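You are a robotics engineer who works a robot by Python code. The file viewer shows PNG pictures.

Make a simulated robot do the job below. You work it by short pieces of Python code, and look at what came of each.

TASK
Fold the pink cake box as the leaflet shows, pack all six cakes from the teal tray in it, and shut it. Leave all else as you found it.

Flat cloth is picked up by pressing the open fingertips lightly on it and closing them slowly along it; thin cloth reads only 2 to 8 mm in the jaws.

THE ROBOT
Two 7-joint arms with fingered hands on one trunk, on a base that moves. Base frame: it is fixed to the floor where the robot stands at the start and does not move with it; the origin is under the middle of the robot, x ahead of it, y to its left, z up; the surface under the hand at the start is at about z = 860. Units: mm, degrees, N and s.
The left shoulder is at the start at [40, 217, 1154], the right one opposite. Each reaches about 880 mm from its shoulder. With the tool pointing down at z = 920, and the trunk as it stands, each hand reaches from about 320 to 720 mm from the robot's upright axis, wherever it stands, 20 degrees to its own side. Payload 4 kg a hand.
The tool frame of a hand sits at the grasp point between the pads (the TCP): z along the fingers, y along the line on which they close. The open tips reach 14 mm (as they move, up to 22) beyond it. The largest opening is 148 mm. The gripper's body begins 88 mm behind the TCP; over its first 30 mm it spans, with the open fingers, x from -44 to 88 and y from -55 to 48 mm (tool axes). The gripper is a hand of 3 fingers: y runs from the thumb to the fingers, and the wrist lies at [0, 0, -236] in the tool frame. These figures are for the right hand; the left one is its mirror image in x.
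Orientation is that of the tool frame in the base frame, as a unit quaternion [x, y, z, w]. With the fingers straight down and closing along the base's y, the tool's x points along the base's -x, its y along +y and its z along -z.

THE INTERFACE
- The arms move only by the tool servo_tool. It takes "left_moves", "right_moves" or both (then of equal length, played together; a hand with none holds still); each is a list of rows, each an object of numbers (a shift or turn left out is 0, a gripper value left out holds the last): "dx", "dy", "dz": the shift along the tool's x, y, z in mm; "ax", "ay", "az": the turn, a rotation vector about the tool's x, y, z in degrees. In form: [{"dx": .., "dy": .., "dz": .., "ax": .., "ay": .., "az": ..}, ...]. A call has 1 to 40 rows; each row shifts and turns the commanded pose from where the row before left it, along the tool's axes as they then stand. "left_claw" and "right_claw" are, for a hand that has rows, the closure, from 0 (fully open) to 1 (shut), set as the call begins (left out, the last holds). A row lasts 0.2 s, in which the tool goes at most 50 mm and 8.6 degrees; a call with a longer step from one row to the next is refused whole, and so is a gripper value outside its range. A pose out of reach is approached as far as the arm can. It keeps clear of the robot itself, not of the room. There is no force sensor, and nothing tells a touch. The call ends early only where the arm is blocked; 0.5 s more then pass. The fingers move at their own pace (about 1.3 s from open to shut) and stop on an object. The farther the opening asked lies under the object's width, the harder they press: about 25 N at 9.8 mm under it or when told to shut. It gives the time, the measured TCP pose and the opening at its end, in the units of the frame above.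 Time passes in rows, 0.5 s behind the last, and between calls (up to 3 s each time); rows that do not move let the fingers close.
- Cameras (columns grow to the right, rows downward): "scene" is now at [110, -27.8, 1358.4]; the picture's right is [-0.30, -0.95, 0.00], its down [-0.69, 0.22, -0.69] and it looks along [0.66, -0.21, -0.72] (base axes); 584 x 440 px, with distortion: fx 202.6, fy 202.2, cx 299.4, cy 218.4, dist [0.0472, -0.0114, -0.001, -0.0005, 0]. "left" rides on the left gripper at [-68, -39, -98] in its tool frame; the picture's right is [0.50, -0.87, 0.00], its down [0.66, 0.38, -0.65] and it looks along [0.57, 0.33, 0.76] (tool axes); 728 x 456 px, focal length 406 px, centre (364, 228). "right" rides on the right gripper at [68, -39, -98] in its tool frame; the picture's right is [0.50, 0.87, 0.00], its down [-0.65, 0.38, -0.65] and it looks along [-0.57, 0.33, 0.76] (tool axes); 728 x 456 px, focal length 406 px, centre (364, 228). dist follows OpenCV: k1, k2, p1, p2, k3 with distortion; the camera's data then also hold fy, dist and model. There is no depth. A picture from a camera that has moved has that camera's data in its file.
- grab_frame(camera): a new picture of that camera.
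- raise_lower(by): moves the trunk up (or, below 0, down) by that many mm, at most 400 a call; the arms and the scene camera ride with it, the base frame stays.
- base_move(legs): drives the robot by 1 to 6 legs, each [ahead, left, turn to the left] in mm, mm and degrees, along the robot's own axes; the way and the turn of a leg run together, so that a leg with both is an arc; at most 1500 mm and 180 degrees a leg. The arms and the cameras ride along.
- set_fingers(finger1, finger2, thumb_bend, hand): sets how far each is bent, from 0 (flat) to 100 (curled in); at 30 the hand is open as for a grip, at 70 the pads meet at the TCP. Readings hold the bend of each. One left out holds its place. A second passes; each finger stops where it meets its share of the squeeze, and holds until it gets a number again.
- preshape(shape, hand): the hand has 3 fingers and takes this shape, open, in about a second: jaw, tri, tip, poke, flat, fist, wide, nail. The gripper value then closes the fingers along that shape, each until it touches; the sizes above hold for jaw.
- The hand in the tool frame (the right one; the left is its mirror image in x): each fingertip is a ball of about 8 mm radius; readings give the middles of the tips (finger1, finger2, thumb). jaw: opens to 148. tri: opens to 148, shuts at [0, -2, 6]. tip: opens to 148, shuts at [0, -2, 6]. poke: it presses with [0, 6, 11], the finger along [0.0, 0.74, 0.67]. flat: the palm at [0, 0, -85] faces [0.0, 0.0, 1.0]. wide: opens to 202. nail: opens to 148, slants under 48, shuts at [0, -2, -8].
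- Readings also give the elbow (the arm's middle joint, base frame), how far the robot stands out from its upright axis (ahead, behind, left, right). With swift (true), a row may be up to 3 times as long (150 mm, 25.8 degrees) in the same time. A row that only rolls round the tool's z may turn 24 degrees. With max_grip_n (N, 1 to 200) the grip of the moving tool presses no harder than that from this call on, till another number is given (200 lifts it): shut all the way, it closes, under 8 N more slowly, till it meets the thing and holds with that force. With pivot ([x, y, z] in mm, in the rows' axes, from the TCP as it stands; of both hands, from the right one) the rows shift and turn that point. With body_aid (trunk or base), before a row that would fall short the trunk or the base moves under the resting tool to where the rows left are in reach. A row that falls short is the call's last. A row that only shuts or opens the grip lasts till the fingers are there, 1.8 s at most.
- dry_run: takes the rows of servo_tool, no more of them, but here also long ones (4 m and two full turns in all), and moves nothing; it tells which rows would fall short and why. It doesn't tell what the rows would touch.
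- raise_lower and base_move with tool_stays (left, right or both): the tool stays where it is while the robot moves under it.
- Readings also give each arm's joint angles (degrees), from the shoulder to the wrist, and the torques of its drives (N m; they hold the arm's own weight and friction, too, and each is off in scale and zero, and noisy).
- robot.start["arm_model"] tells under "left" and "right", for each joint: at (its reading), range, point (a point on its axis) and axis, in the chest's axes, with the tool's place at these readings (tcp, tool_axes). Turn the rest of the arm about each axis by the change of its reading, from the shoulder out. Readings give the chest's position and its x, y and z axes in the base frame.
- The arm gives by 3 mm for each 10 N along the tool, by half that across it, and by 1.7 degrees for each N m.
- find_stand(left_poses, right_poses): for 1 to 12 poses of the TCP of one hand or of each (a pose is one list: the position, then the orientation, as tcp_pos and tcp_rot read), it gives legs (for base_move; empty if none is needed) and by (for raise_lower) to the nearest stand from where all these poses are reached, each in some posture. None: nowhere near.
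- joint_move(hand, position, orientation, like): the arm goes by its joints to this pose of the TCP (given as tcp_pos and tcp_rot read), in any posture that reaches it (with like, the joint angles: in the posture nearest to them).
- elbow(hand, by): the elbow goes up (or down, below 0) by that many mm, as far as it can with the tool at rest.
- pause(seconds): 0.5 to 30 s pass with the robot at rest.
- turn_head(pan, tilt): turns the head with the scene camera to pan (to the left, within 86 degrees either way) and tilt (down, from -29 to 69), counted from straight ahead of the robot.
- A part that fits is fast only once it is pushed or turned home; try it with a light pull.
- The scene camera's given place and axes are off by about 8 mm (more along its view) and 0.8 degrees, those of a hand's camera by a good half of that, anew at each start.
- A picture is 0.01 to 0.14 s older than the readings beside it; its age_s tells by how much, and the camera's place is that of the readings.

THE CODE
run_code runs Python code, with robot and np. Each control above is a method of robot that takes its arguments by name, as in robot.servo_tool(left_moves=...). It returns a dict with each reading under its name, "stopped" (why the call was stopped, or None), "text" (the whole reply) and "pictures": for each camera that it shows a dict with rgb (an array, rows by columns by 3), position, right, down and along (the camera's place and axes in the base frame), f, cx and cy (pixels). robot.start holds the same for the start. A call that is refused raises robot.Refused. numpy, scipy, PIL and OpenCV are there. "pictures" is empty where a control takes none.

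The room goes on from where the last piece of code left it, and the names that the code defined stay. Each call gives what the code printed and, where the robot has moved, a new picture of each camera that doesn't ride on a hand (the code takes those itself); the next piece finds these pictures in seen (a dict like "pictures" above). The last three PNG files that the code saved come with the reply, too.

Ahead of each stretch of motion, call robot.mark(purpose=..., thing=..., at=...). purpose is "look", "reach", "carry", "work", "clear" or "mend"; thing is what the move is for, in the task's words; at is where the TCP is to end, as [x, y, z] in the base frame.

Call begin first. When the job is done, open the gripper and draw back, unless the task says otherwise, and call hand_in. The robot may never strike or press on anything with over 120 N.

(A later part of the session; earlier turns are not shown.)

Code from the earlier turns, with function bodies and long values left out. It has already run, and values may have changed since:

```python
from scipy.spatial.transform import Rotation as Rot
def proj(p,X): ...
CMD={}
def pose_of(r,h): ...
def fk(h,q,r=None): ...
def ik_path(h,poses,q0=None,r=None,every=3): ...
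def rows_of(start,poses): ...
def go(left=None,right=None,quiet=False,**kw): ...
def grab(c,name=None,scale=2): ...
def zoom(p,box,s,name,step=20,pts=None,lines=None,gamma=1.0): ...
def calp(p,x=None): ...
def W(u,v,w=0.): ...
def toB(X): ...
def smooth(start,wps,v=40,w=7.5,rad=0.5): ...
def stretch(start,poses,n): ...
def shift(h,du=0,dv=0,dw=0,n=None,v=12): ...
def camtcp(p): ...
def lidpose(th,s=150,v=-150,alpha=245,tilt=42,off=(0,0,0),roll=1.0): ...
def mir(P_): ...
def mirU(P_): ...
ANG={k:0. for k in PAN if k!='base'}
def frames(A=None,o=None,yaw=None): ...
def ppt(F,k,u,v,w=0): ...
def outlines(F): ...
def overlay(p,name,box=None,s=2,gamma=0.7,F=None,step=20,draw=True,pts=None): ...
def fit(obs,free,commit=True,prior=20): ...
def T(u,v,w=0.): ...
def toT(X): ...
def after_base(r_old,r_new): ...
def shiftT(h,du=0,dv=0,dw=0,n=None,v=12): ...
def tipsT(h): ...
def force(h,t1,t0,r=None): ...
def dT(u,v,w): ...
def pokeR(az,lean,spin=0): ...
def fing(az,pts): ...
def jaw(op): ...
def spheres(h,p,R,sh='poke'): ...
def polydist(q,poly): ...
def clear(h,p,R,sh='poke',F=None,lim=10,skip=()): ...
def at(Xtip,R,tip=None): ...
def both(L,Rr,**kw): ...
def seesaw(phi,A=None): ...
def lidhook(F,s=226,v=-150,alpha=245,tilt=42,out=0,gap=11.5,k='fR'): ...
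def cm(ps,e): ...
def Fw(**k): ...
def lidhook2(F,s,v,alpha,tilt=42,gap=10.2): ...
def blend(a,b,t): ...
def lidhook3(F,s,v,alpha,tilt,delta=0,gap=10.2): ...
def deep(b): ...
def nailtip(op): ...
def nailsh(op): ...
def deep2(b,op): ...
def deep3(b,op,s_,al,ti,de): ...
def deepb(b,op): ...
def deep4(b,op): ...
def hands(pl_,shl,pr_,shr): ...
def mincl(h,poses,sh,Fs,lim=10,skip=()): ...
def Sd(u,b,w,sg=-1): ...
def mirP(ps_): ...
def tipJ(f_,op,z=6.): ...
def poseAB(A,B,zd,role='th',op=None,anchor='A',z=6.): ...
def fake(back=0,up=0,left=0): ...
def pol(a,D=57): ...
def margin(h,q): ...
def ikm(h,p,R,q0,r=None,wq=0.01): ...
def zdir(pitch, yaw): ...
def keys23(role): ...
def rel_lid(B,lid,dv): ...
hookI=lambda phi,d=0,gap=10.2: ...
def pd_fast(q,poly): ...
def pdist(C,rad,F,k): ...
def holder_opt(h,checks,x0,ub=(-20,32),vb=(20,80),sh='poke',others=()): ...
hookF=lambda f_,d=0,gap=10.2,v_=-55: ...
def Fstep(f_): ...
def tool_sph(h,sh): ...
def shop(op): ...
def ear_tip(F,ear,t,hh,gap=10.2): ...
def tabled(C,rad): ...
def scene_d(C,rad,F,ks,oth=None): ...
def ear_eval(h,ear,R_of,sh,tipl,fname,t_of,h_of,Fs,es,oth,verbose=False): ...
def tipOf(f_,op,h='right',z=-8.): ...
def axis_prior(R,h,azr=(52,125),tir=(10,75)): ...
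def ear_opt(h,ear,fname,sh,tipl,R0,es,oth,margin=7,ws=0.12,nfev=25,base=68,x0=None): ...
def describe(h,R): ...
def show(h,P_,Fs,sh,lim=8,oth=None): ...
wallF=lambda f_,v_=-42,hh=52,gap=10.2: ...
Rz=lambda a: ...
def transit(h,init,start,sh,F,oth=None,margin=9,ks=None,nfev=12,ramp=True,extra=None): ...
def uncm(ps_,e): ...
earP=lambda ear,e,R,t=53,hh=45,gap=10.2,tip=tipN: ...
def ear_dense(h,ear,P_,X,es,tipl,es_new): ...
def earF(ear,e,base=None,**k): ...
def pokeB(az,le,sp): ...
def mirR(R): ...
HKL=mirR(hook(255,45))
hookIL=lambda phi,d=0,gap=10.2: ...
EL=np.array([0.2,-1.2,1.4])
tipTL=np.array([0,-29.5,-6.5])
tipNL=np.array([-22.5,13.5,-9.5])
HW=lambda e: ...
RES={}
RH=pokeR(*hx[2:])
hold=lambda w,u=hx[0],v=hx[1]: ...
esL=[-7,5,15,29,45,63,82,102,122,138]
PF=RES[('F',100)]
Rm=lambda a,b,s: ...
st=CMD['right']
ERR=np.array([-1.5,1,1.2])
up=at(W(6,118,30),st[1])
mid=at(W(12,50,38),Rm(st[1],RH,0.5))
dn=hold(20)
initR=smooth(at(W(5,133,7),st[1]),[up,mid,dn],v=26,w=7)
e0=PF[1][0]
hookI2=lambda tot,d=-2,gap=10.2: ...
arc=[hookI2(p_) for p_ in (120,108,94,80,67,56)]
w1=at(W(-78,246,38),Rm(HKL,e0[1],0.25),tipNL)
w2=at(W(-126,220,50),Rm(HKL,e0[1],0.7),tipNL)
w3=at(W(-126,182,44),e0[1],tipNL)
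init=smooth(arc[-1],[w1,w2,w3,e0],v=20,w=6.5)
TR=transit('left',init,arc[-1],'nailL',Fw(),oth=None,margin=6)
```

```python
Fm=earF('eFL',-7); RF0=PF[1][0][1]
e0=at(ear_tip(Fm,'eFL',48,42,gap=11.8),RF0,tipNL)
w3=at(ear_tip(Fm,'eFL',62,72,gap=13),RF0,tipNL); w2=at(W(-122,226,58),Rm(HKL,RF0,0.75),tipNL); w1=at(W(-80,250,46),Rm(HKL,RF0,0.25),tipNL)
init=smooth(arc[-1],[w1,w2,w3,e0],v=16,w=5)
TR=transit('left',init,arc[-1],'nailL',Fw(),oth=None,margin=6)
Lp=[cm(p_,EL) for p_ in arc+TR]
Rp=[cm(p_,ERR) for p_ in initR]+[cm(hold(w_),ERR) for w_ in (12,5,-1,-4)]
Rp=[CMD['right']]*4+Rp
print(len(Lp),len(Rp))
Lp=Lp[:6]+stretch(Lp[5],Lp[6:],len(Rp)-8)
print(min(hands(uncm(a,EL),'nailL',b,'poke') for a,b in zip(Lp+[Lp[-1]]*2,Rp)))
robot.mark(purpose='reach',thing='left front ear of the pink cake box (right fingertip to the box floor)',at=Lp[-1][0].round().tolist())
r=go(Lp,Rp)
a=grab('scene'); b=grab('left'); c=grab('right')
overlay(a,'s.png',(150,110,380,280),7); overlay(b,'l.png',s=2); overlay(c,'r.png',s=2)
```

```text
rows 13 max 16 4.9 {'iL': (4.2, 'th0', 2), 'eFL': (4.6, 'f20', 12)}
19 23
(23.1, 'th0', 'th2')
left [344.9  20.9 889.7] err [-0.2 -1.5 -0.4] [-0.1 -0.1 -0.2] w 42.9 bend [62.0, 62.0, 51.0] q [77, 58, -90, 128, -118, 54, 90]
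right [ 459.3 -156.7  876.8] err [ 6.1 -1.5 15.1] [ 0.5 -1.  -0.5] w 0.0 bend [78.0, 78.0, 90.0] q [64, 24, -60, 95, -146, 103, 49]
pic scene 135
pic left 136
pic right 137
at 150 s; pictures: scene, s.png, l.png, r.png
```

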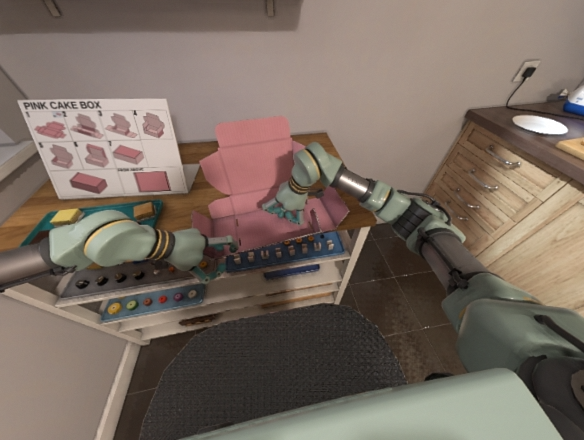

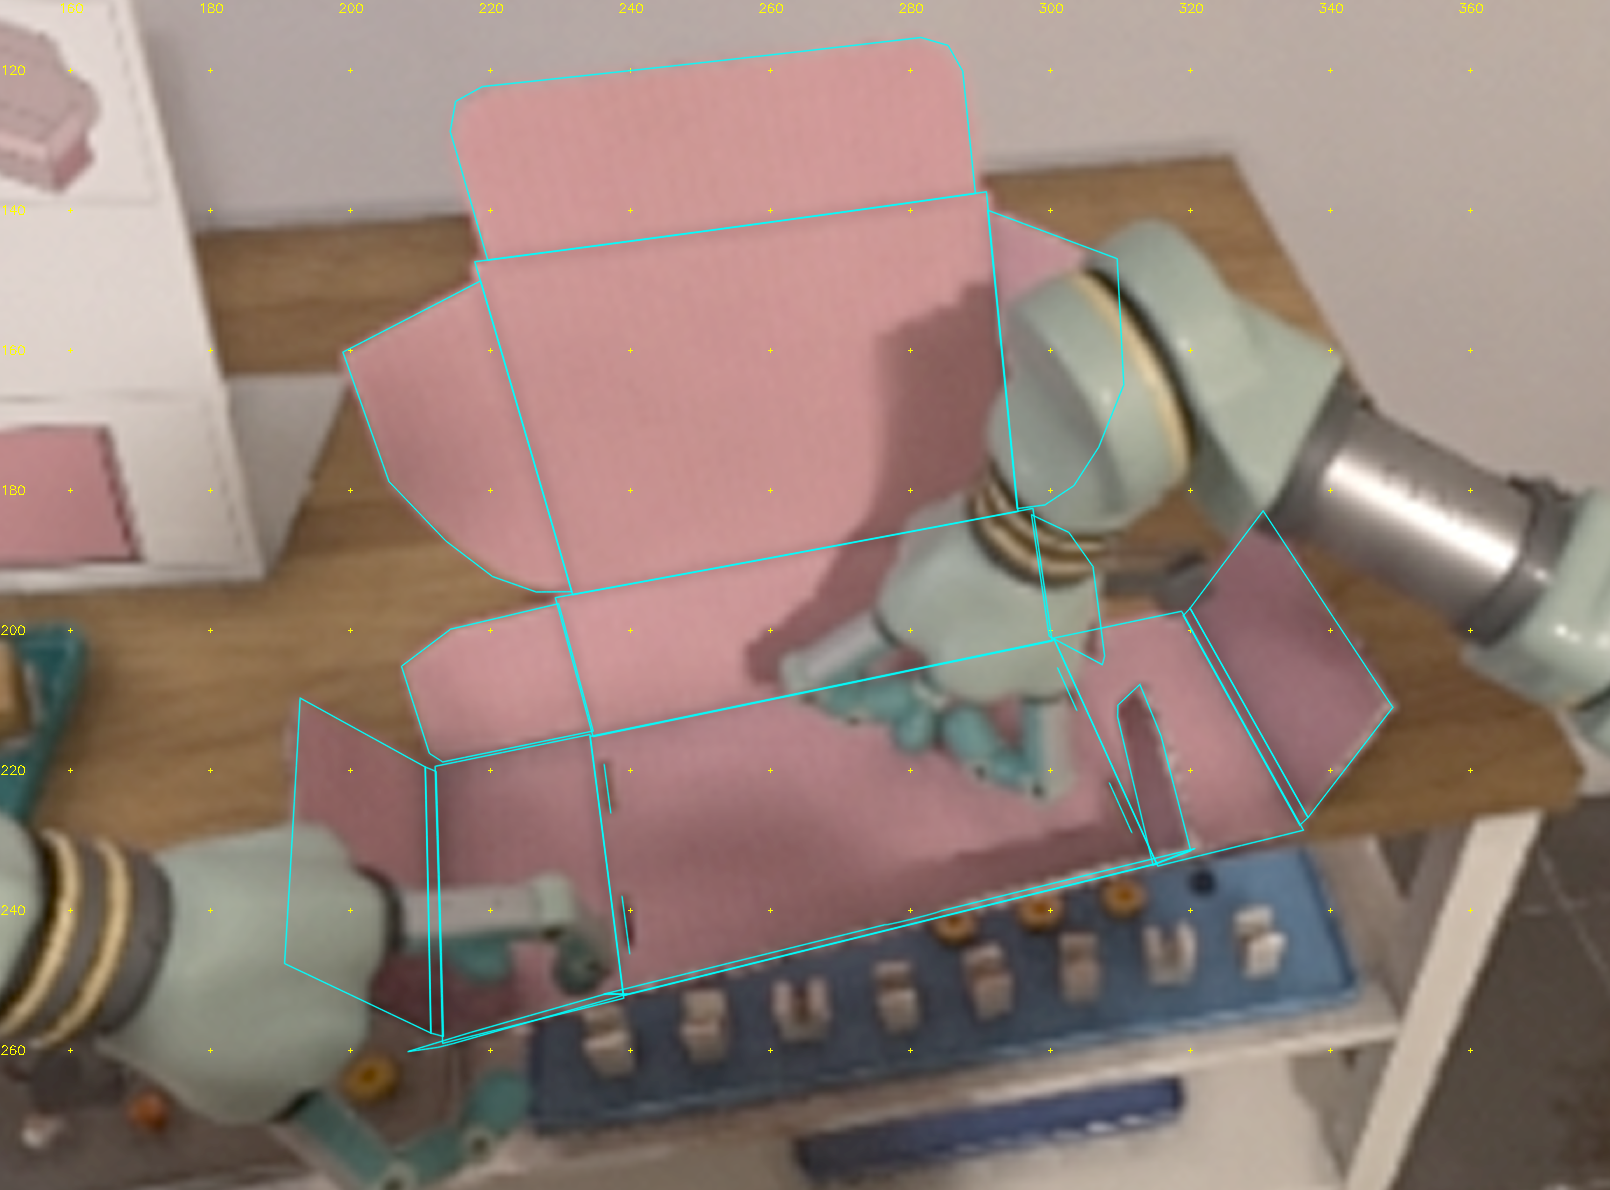

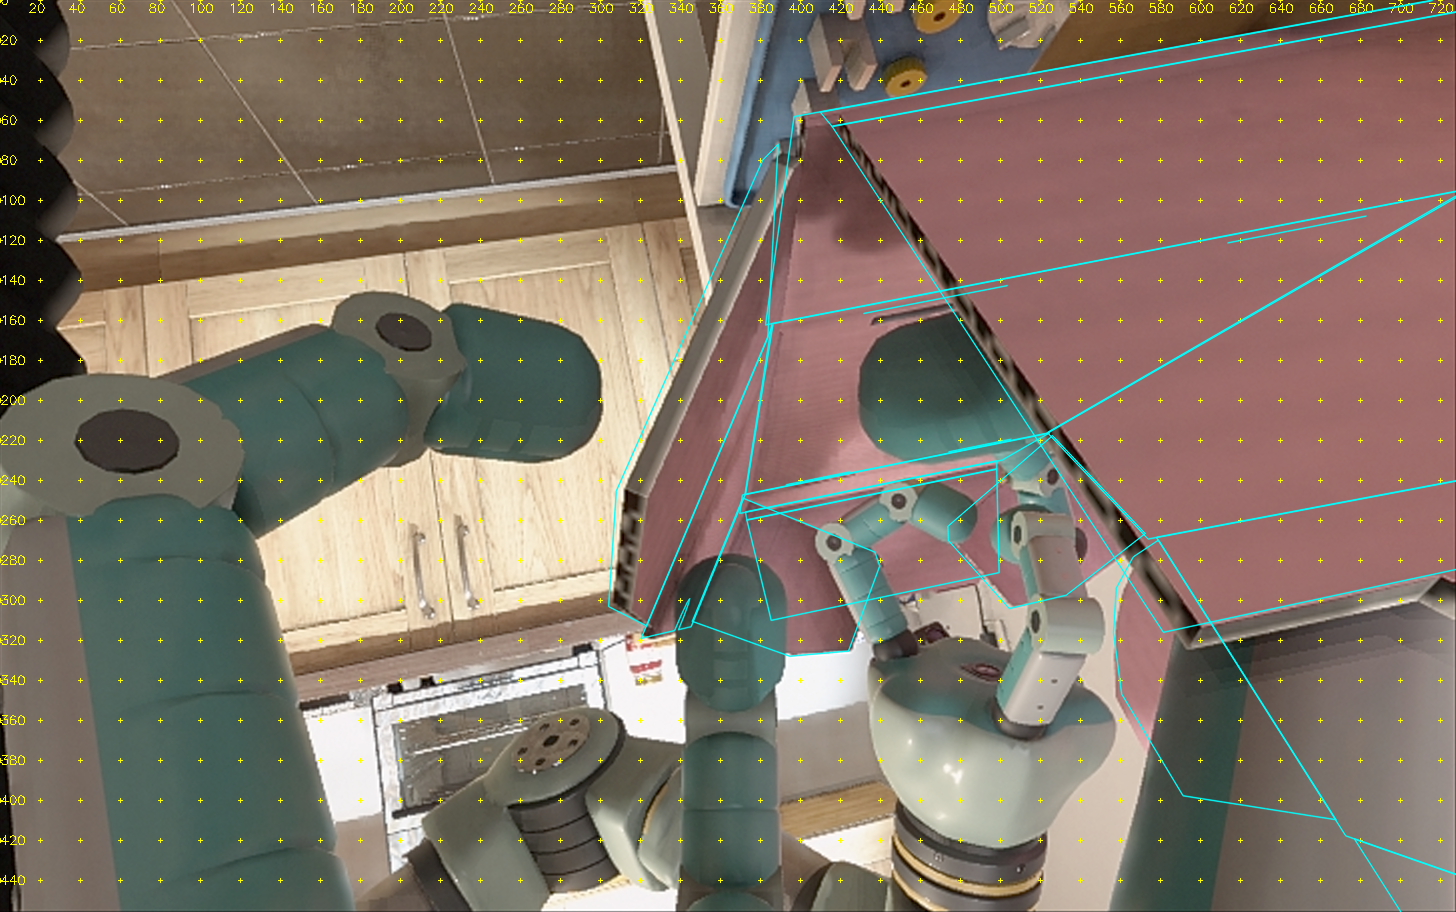

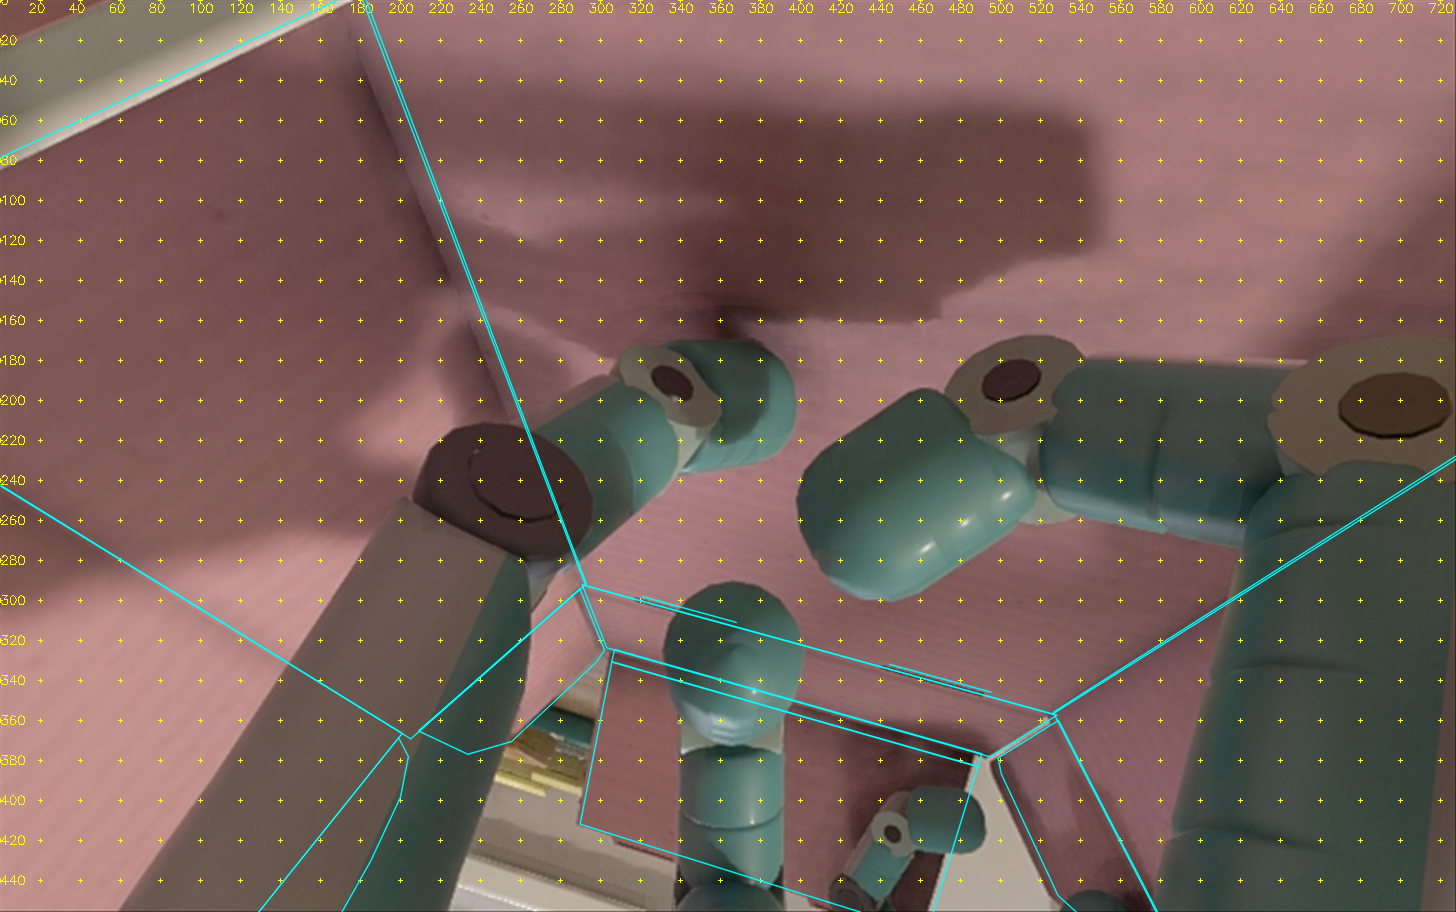

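```python
print(camtcp(c)-CMD['right'][0], r['right_fingertips'], r['right_joint torques'])
es_new=[-2,5,13,22,32,43,54,66,78,90,102,113,123,131,136,138]
PE=ear_dense('left','eFL',PF[1],PF[2],esL,tipNL,es_new)
Lp=[cm(p_,EL) for p_ in PE]
print([round(np.linalg.norm([a['dx'],a['dy'],a['dz']])) for a in rows_of(CMD['left'],Lp)])
robot.mark(purpose='work',thing='left front ear of the pink cake box',at=Lp[-1][0].round().tolist())
r=go(Lp)
a=grab('scene'); b=grab('left'); c=grab('right')
Fx=earF('eFL',138)
overlay(a,'s.png',(150,110,380,280),7,F=Fx); overlay(b,'l.png',s=2,F=Fx); overlay(c,'r.png',s=2,F=Fx)
```

```text
[ 6.1608481   0.03915581 15.5110652 ] [[15.6, 10.2, -32.1], [-15.3, 9.4, -32.2], [0.2, 2.9, 4.1]] [4.15, 0.13, -4.28, -0.18, 1.84, 3.3, 0.04]
[6, 9, 12, 9, 9, 10, 10, 11, 11, 12, 12, 11, 10, 8, 5, 2]
left [394.  -62.7 919.7] err [-1.2 -1.7  2.6] [-0.2  0.1 -0.2] w 43.2 bend [62.0, 62.0, 51.0] q [84, 41, -90, 114, -113, 61, 85]
right [ 456.9 -153.3  879. ] err [ 3.7  1.9 17.3] [ 0.5 -0.9 -0.4] w 0.0 bend [78.0, 78.0, 90.0] q [64, 24, -60, 95, -146, 103, 49]
pic scene 138
pic left 139
pic right 140
at 154 s; pictures: scene, s.png, l.png, r.png
```

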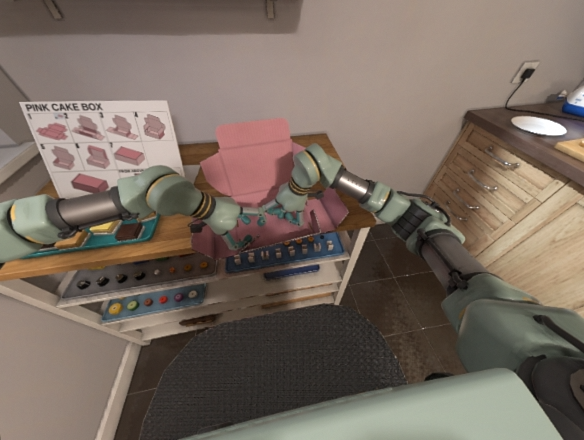

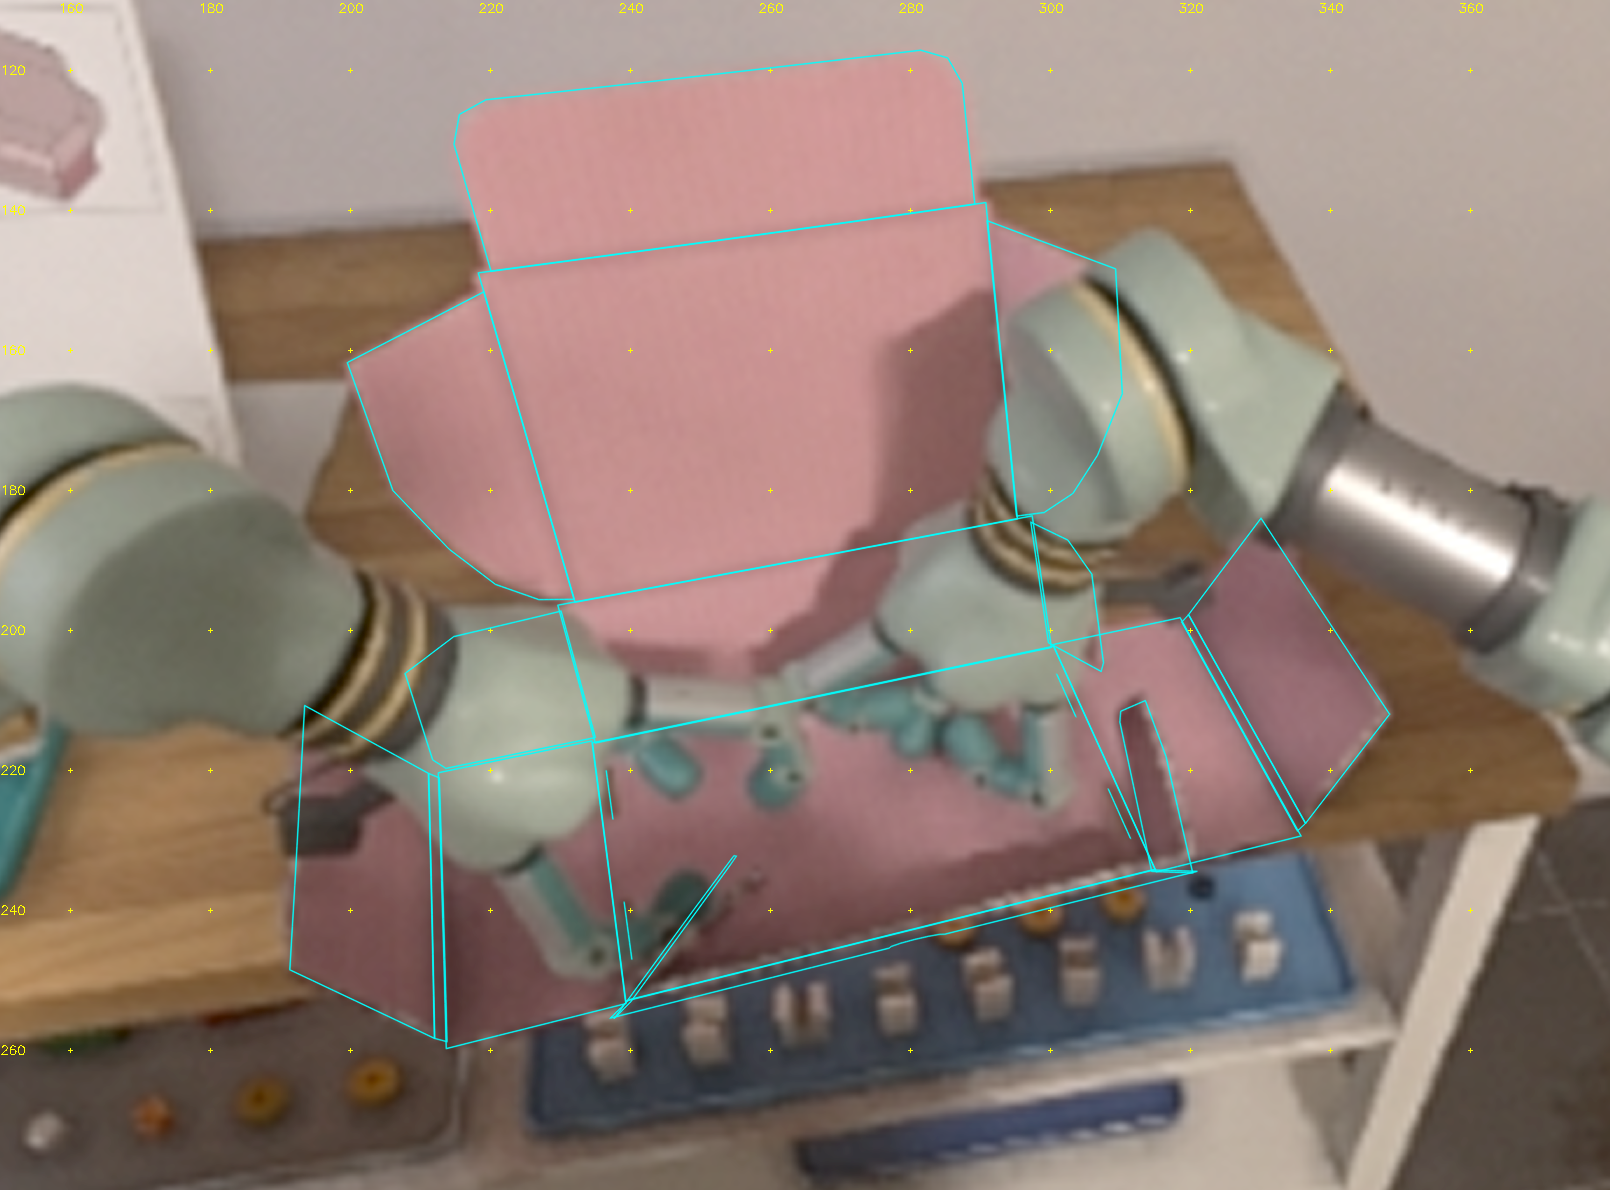

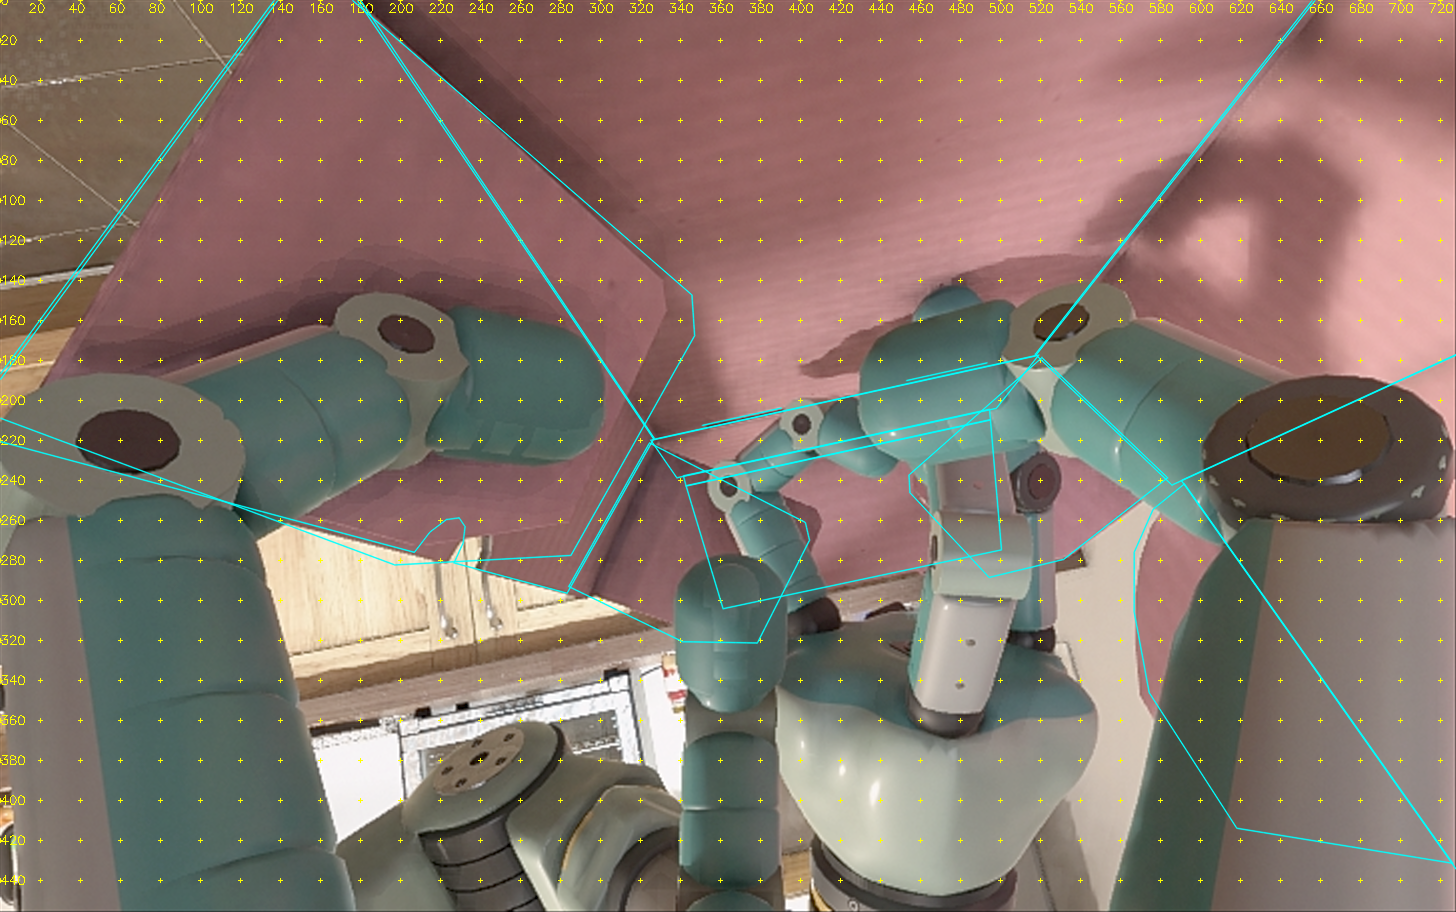

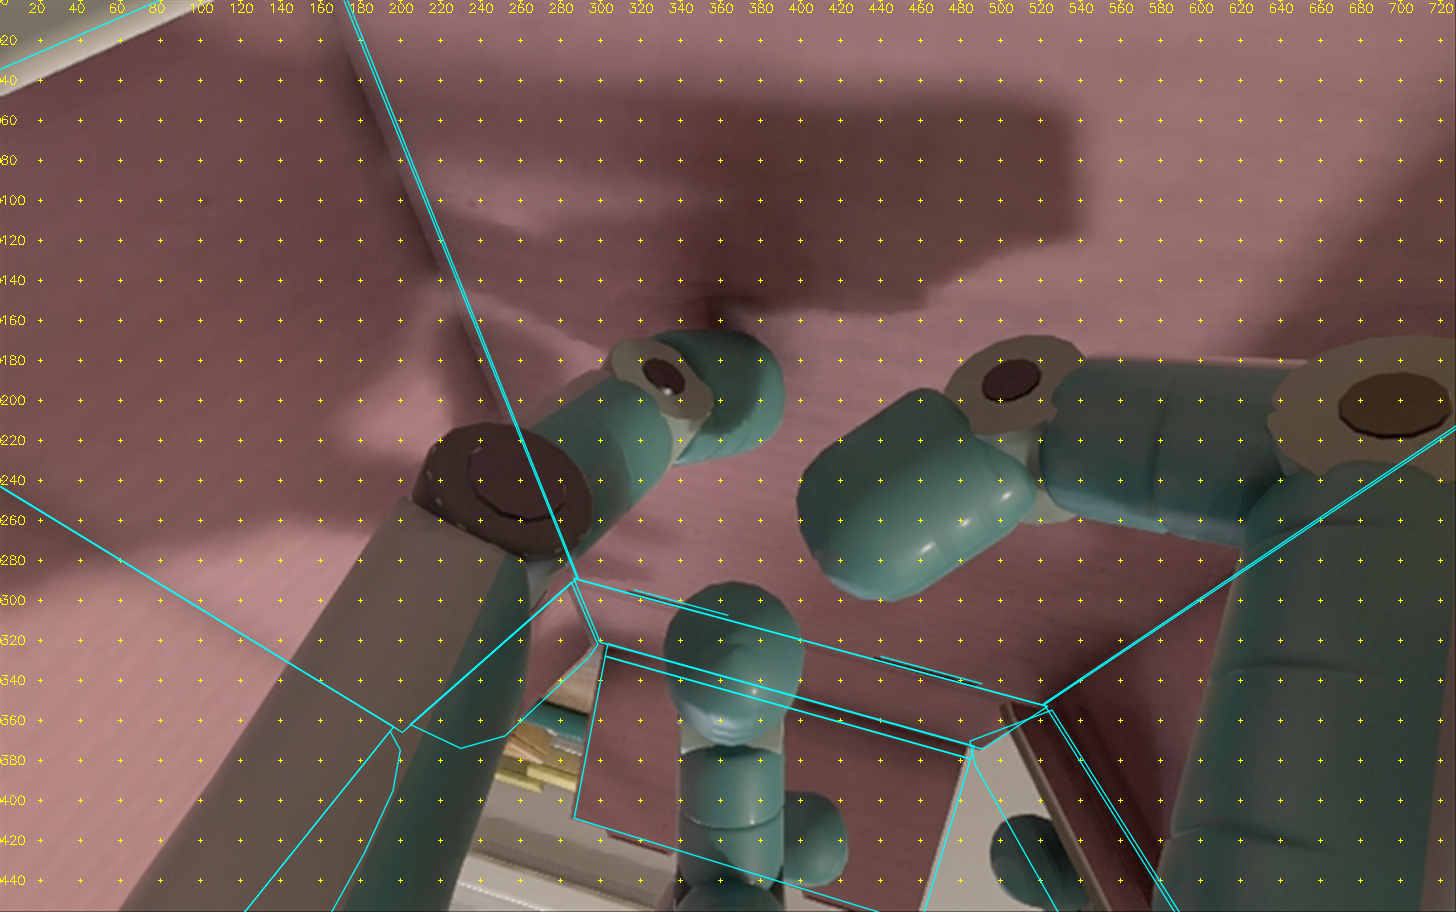

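```python
print(r['text'])
p_,R_=pose_of(r,'right'); tp=p_+R_.apply(r['right_fingertips'][2]); print(toB(tp), toB(camtcp(c)+R_.apply(r['right_fingertips'][2])))
print(proj(calp(b),[tp,tp-[0,0,5]])[0], proj(calp(a),[tp,tp-[0,0,5]])[0])
zoom(b,(400,100,560,260),6,'l.png',pts=proj(calp(b),[tp,tp-[0,0,8],tp-[0,0,13]])[0],gamma=0.7)
zoom(c,(260,100,460,300),5,'r.png',pts=proj(calp(c),[tp,tp-[0,0,8],tp-[0,0,13]])[0],gamma=0.7)
print(toB(fk('right',r['right_joint angles'],r)[0]),toB(p_))
```

```text
t: 153.8
left_tcp_pos: [394.0, -62.7, 919.7]
left_tcp_rot: [0.783, -0.538, 0.22, 0.22]
left_width: 43.2
left_shape: nail
left_bend: [62.0, 62.0, 51.0]
left_fingertips: [[-25.5, 14.2, -6.6], [26.5, 14.2, -8.4], [0.2, -30.0, -7.9]]
left_joint angles: [83.8, 40.9, -89.6, 113.6, -112.8, 61.3, 84.7]
left_joint torques: [11.53, -0.25, 6.68, 0.96, -0.06, -0.26, 0.08]
left_elbow: [288.3, 340.1, 1121.1]
right_tcp_pos: [456.9, -153.3, 879.0]
right_tcp_rot: [-0.507, 0.837, 0.072, 0.195]
right_width: 0.0
right_shape: poke
right_bend: [78.0, 78.0, 90.0]
right_fingertips: [[15.6, 10.2, -32.1], [-15.3, 9.4, -32.2], [0.2, 0.7, 5.1]]
right_joint angles: [63.9, 23.8, -59.9, 94.7, -146.3, 102.8, 48.6]
right_joint torques: [4.62, 1.77, -4.02, -1.55, -0.05, 2.04, 0.07]
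right_elbow: [213.4, -425.7, 1015.5]
left joints allow a turn about the tool's z of: [260.0, -130.0]
trunk travel left (down, up): [-322.0, 183.0]
robot x, y, heading: [-99.2, -43.5, -7.2]
stands out: [597.0, 276.0, 497.0, 416.0]
chest position: [-95.4, -43.7, 1153.0]
chest axes: [[0.9919, -0.1271, -0.0016], [0.1271, 0.9919, -0.0006], [0.0017, 0.0003, 1.0]]
head pan, tilt: [-9.9, 48.1]
[ 21.52638832 -28.02763411  12.40654928] [ 20.78085436 -29.24620974  11.39946494]
[[472.11338273 163.03991447]
 [469.77595757 155.01932858]] [[279.94093374 215.69230424]
 [280.04631961 216.71826887]]
[ 15.76522375 -29.83918988  20.34636798] [ 20.9353297  -29.82025229  17.2       ]
at 154 s; pictures: l.png, r.png
```

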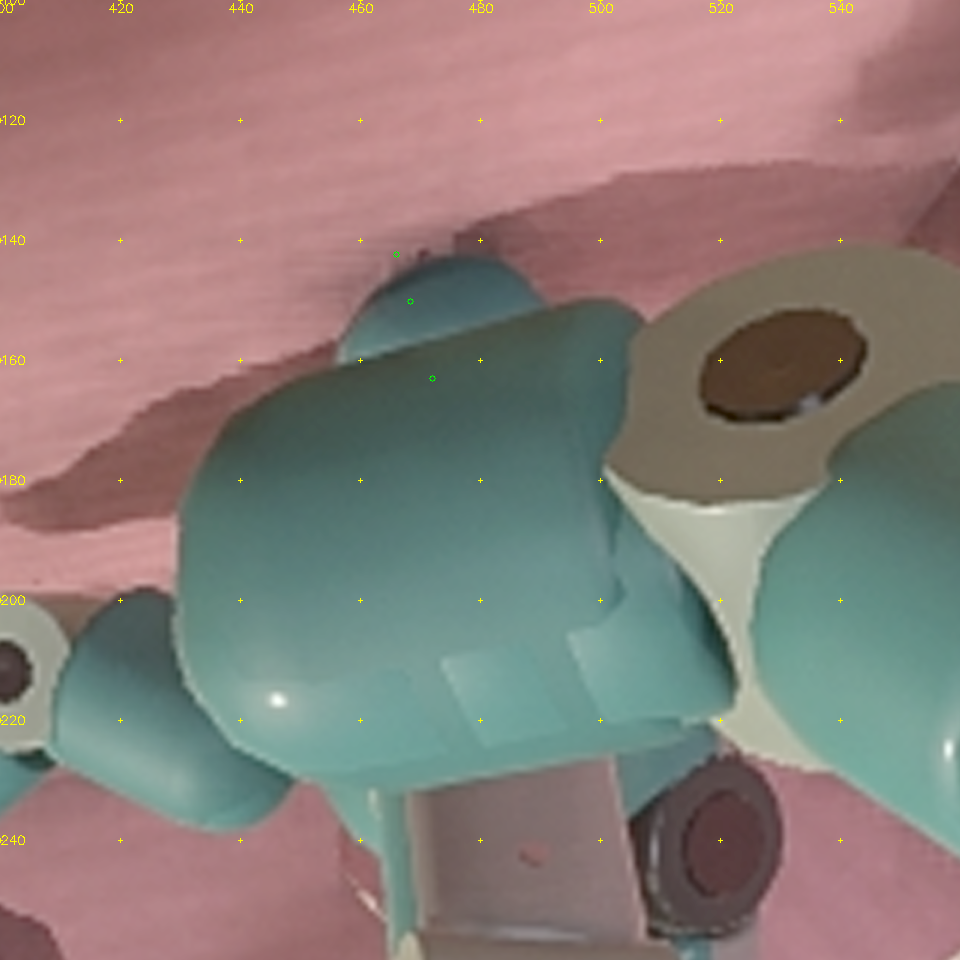

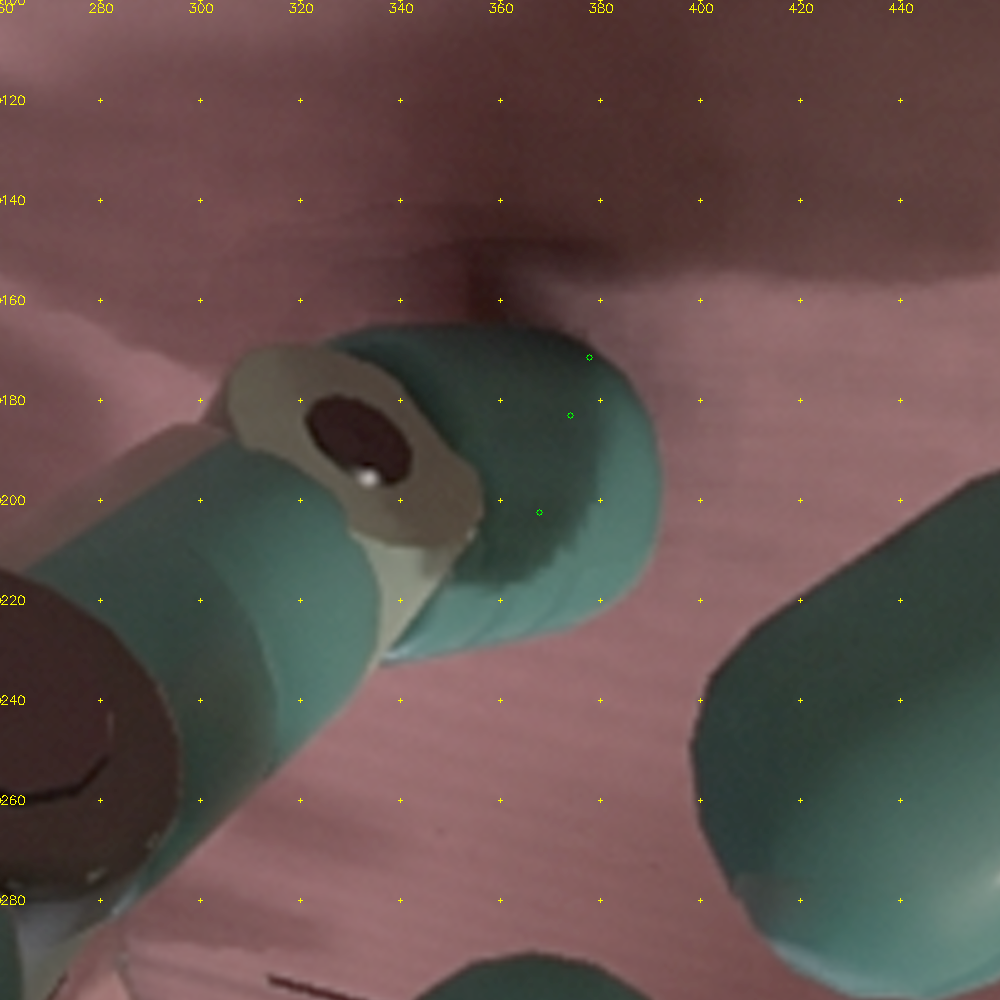

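```python
PB=RES[('B',130)]; RB0=PB[1][0][1]
def tips_(ps): return [toB(ps[0]+ps[1].apply(t_)).round().tolist() for t_ in (tipNL,(26.5,14.2,-8.4),tipTL)]
RFe=PE[-1][1]
rel=[at(ear_tip(Fw(eFL=e,F=58),'eFL',t_,h_,gap=g_),Rm(RFe,RB0,s_),tipNL) for e,t_,h_,g_,s_ in [(134,56,33,10.2,0),(120,57,36,10.2,0.03),(104,58,41,10.2,0.08),(88,60,48,10.2,0.14),(73,63,56,10.5,0.2),(63,68,66,11,0.28)]]
Fq=Fw(eFL=70,F=58)
print([tips_(p_) for p_ in rel]); print(mincl('left',rel,'nailL',[Fw(eFL=max(e,70),F=58) for e in (134,120,104,88,73,63)],lim=9))
Fm=earF('eBL',-7)
b0=at(ear_tip(Fm,'eBL',51,31,gap=11.8),RB0,tipTL); print(tips_(b0),clear('left',*b0,'nailL',F=Fq,lim=14))
for dt,dh in [(35,0),(35,15),(25,30),(45,20)]:
    bb=at(ear_tip(Fm,'eBL',51+dt,31+dh,gap=13),RB0,tipTL); print(dt,dh,tips_(bb),clear('left',*bb,'nailL',F=Fq,lim=10))
```

```text
[[[-54.0, 82.0, 53.0], [-38.0, 45.0, 80.0], [-6.0, 78.0, 59.0]], [[-49.0, 94.0, 59.0], [-33.0, 57.0, 86.0], [-1.0, 90.0, 64.0]], [[-48.0, 109.0, 65.0], [-31.0, 72.0, 92.0], [0.0, 106.0, 70.0]], [[-51.0, 126.0, 72.0], [-33.0, 89.0, 99.0], [-2.0, 122.0, 75.0]], [[-57.0, 142.0, 77.0], [-39.0, 105.0, 104.0], [-9.0, 139.0, 79.0]], [[-64.0, 154.0, 85.0], [-44.0, 117.0, 111.0], [-15.0, 151.0, 85.0]]]
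{'eFL:f10': 0.4, 'eFL:f11': 1.2}
[[60.0, 163.0, 33.0], [89.0, 128.0, 51.0], [106.0, 163.0, 18.0]] {'B:f20': 11.2, 'B:f21': 11.2, 'eBL:th0': 7.7, 'eBL:f20': 5.1, 'eBL:f21': 10.1, 'fL:f20': 9.8, 'fL:f21': 9.8, 'fL:f22': 10.9, 'fL:palm': 9.5, 'iL:f11': 8.8, 'iL:f12': 8.6, 'table:th0': 10.6, 'table:th1': 10.6}
35 0 [[65.0, 197.0, 30.0], [94.0, 163.0, 48.0], [111.0, 198.0, 16.0]] {'eBL:f20': -0.3, 'eBL:f21': 5.1, 'fL:f21': 8.0, 'fL:f22': 8.0, 'iL:f10': -8.9, 'iL:f11': -6.7, 'iL:f12': 2.0, 'table:th0': 8.0, 'table:th1': 8.0}
35 15 [[72.0, 197.0, 43.0], [101.0, 163.0, 62.0], [118.0, 198.0, 29.0]] {'eBL:f20': 0.6, 'fL:f20': 8.6, 'fL:f21': 2.7, 'fL:f22': 2.7, 'iL:f10': -5.6, 'iL:f11': -8.7, 'iL:f12': 2.8}
25 30 [[78.0, 187.0, 57.0], [107.0, 153.0, 75.0], [124.0, 188.0, 43.0]] {'fL:f20': -0.8, 'fL:f21': -0.8, 'fL:f22': 0.4, 'iL:f10': 9.7, 'iL:f11': 5.0}
45 20 [[75.0, 207.0, 47.0], [104.0, 172.0, 65.0], [122.0, 208.0, 33.0]] {'eBL:f20': 5.9, 'fL:f21': 4.1, 'fL:f22': 4.1, 'iL:f10': -8.4, 'iL:f11': -6.2}
at 154 s; pictures: none, as the robot has not moved
```

```python
b0=at(ear_tip(Fm,'eBL',51,31,gap=10.6),RB0,tipTL)
cands={}
for nm_,(dt,dh,dg,Rx) in {'a':(32,22,13,RB0),'b':(35,5,8,pokeB(-125,30,141)),'c':(12,48,8,pokeB(-100,50,141)),'d':(36,10,10,pokeB(-106,25,120))}.items():
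    bb=at(ear_tip(Fm,'eBL',51+dt,31+dh,gap=dg),Rx,tipTL)
    w1=at(W(70,185,75),Rx,tipTL)
    init=smooth(rel[-1],[w1,bb+(14,),b0+(12,)],v=24,w=6)
    print(nm_); cands[nm_]=transit('left',init,rel[-1],'nailL',Fq,oth=None,margin=7,nfev=30)
    print([tips_(p_)[2] for p_ in cands[nm_]])
```

```text
a
rows 13 max 24 4.4 {'eBL': (5.4, 'th0', 12), 'iL': (6.5, 'f11', 11), 'fL': (6.7, 'f20', 10)}
[[-4.0, 156.0, 85.0], [18.0, 164.0, 83.0], [40.0, 173.0, 82.0], [62.0, 181.0, 81.0], [78.0, 186.0, 77.0], [88.0, 188.0, 71.0], [99.0, 189.0, 64.0], [109.0, 191.0, 57.0], [118.0, 191.0, 49.0], [117.0, 184.0, 42.0], [112.0, 175.0, 34.0], [108.0, 167.0, 26.0], [105.0, 163.0, 19.0]]
b
rows 14 max 34 7.1 {'iL': (-7.0, 'f10', 12), 'eBL': (2.2, 'th0', 13), 'fL': (5.5, 'f21', 12)}
[[-4.0, 158.0, 85.0], [18.0, 170.0, 82.0], [40.0, 182.0, 80.0], [62.0, 196.0, 77.0], [78.0, 208.0, 71.0], [88.0, 218.0, 61.0], [97.0, 229.0, 51.0], [105.0, 239.0, 40.0], [112.0, 247.0, 31.0], [115.0, 245.0, 26.0], [111.0, 228.0, 29.0], [108.0, 197.0, 35.0], [106.0, 175.0, 29.0], [105.0, 163.0, 19.0]]
c
rows 15 max 20 5.4 {'fL': (6.8, 'f20', 12), 'eBL': (5.9, 'th0', 12), 'iL': (5.9, 'f11', 13)}
[[-7.0, 155.0, 85.0], [12.0, 163.0, 82.0], [30.0, 170.0, 80.0], [48.0, 178.0, 78.0], [65.0, 184.0, 76.0], [78.0, 185.0, 74.0], [90.0, 183.0, 71.0], [102.0, 181.0, 69.0], [115.0, 180.0, 66.0], [122.0, 178.0, 60.0], [120.0, 175.0, 51.0], [117.0, 172.0, 41.0], [113.0, 169.0, 32.0], [108.0, 166.0, 23.0], [105.0, 163.0, 19.0]]
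d
rows 14 max 34 7.4 {'iL': (-7.0, 'f10', 12), 'eBL': (2.4, 'th0', 13), 'fL': (6.8, 'f21', 12)}
[[-3.0, 159.0, 86.0], [20.0, 172.0, 85.0], [43.0, 185.0, 83.0], [66.0, 199.0, 82.0], [83.0, 211.0, 76.0], [93.0, 221.0, 67.0], [103.0, 231.0, 56.0], [112.0, 241.0, 45.0], [119.0, 249.0, 35.0], [118.0, 245.0, 31.0], [114.0, 229.0, 32.0], [110.0, 198.0, 37.0], [107.0, 176.0, 30.0], [105.0, 163.0, 19.0]]
at 154 s; pictures: none, as the robot has not moved
```

```python
EL=np.array([-0.4,-1.5,1.2])
Lp=[cm(p_,EL) for p_ in rel+cands['a']]
rr=rows_of(CMD['left'],Lp); print([round(np.linalg.norm([a['dx'],a['dy'],a['dz']])) for a in rr],max(np.linalg.norm([a['ax'],a['ay'],a['az']]) for a in rr))
Rp=[CMD['right']]*6+shift('right',0,0,3,n=3)
robot.mark(purpose='reach',thing='left back ear of the pink cake box',at=Lp[-1][0].round().tolist())
r=go(Lp,Rp)
ANG['eFL']=72; ANG['F']=58
a=grab('scene'); b=grab('left'); c=grab('right')
overlay(a,'s.png',(150,110,380,280),7); overlay(b,'l.png',s=2); overlay(c,'r.png',s=2)
```

```text
[10, 14, 17, 18, 18, 16, 12, 24, 24, 24, 17, 13, 13, 13, 12, 10, 13, 13, 7] 4.375813058650678
left [518.2  23.1 890.8] err [ 0.1 -2.   2.2] [-0.4 -0.2 -0.2] w 43.1 bend [62.0, 62.0, 51.0] q [82, 33, -89, 59, -82, 88, 35]
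right [ 456.4 -153.1  879.4] err [ 3.2  2.1 14.7] [ 0.5 -0.5 -0.4] w 0.0 bend [78.0, 78.0, 90.0] q [64, 24, -60, 95, -146, 103, 49]
pic scene 141
pic left 142
pic right 143
at 158 s; pictures: scene, s.png, l.png, r.png
```

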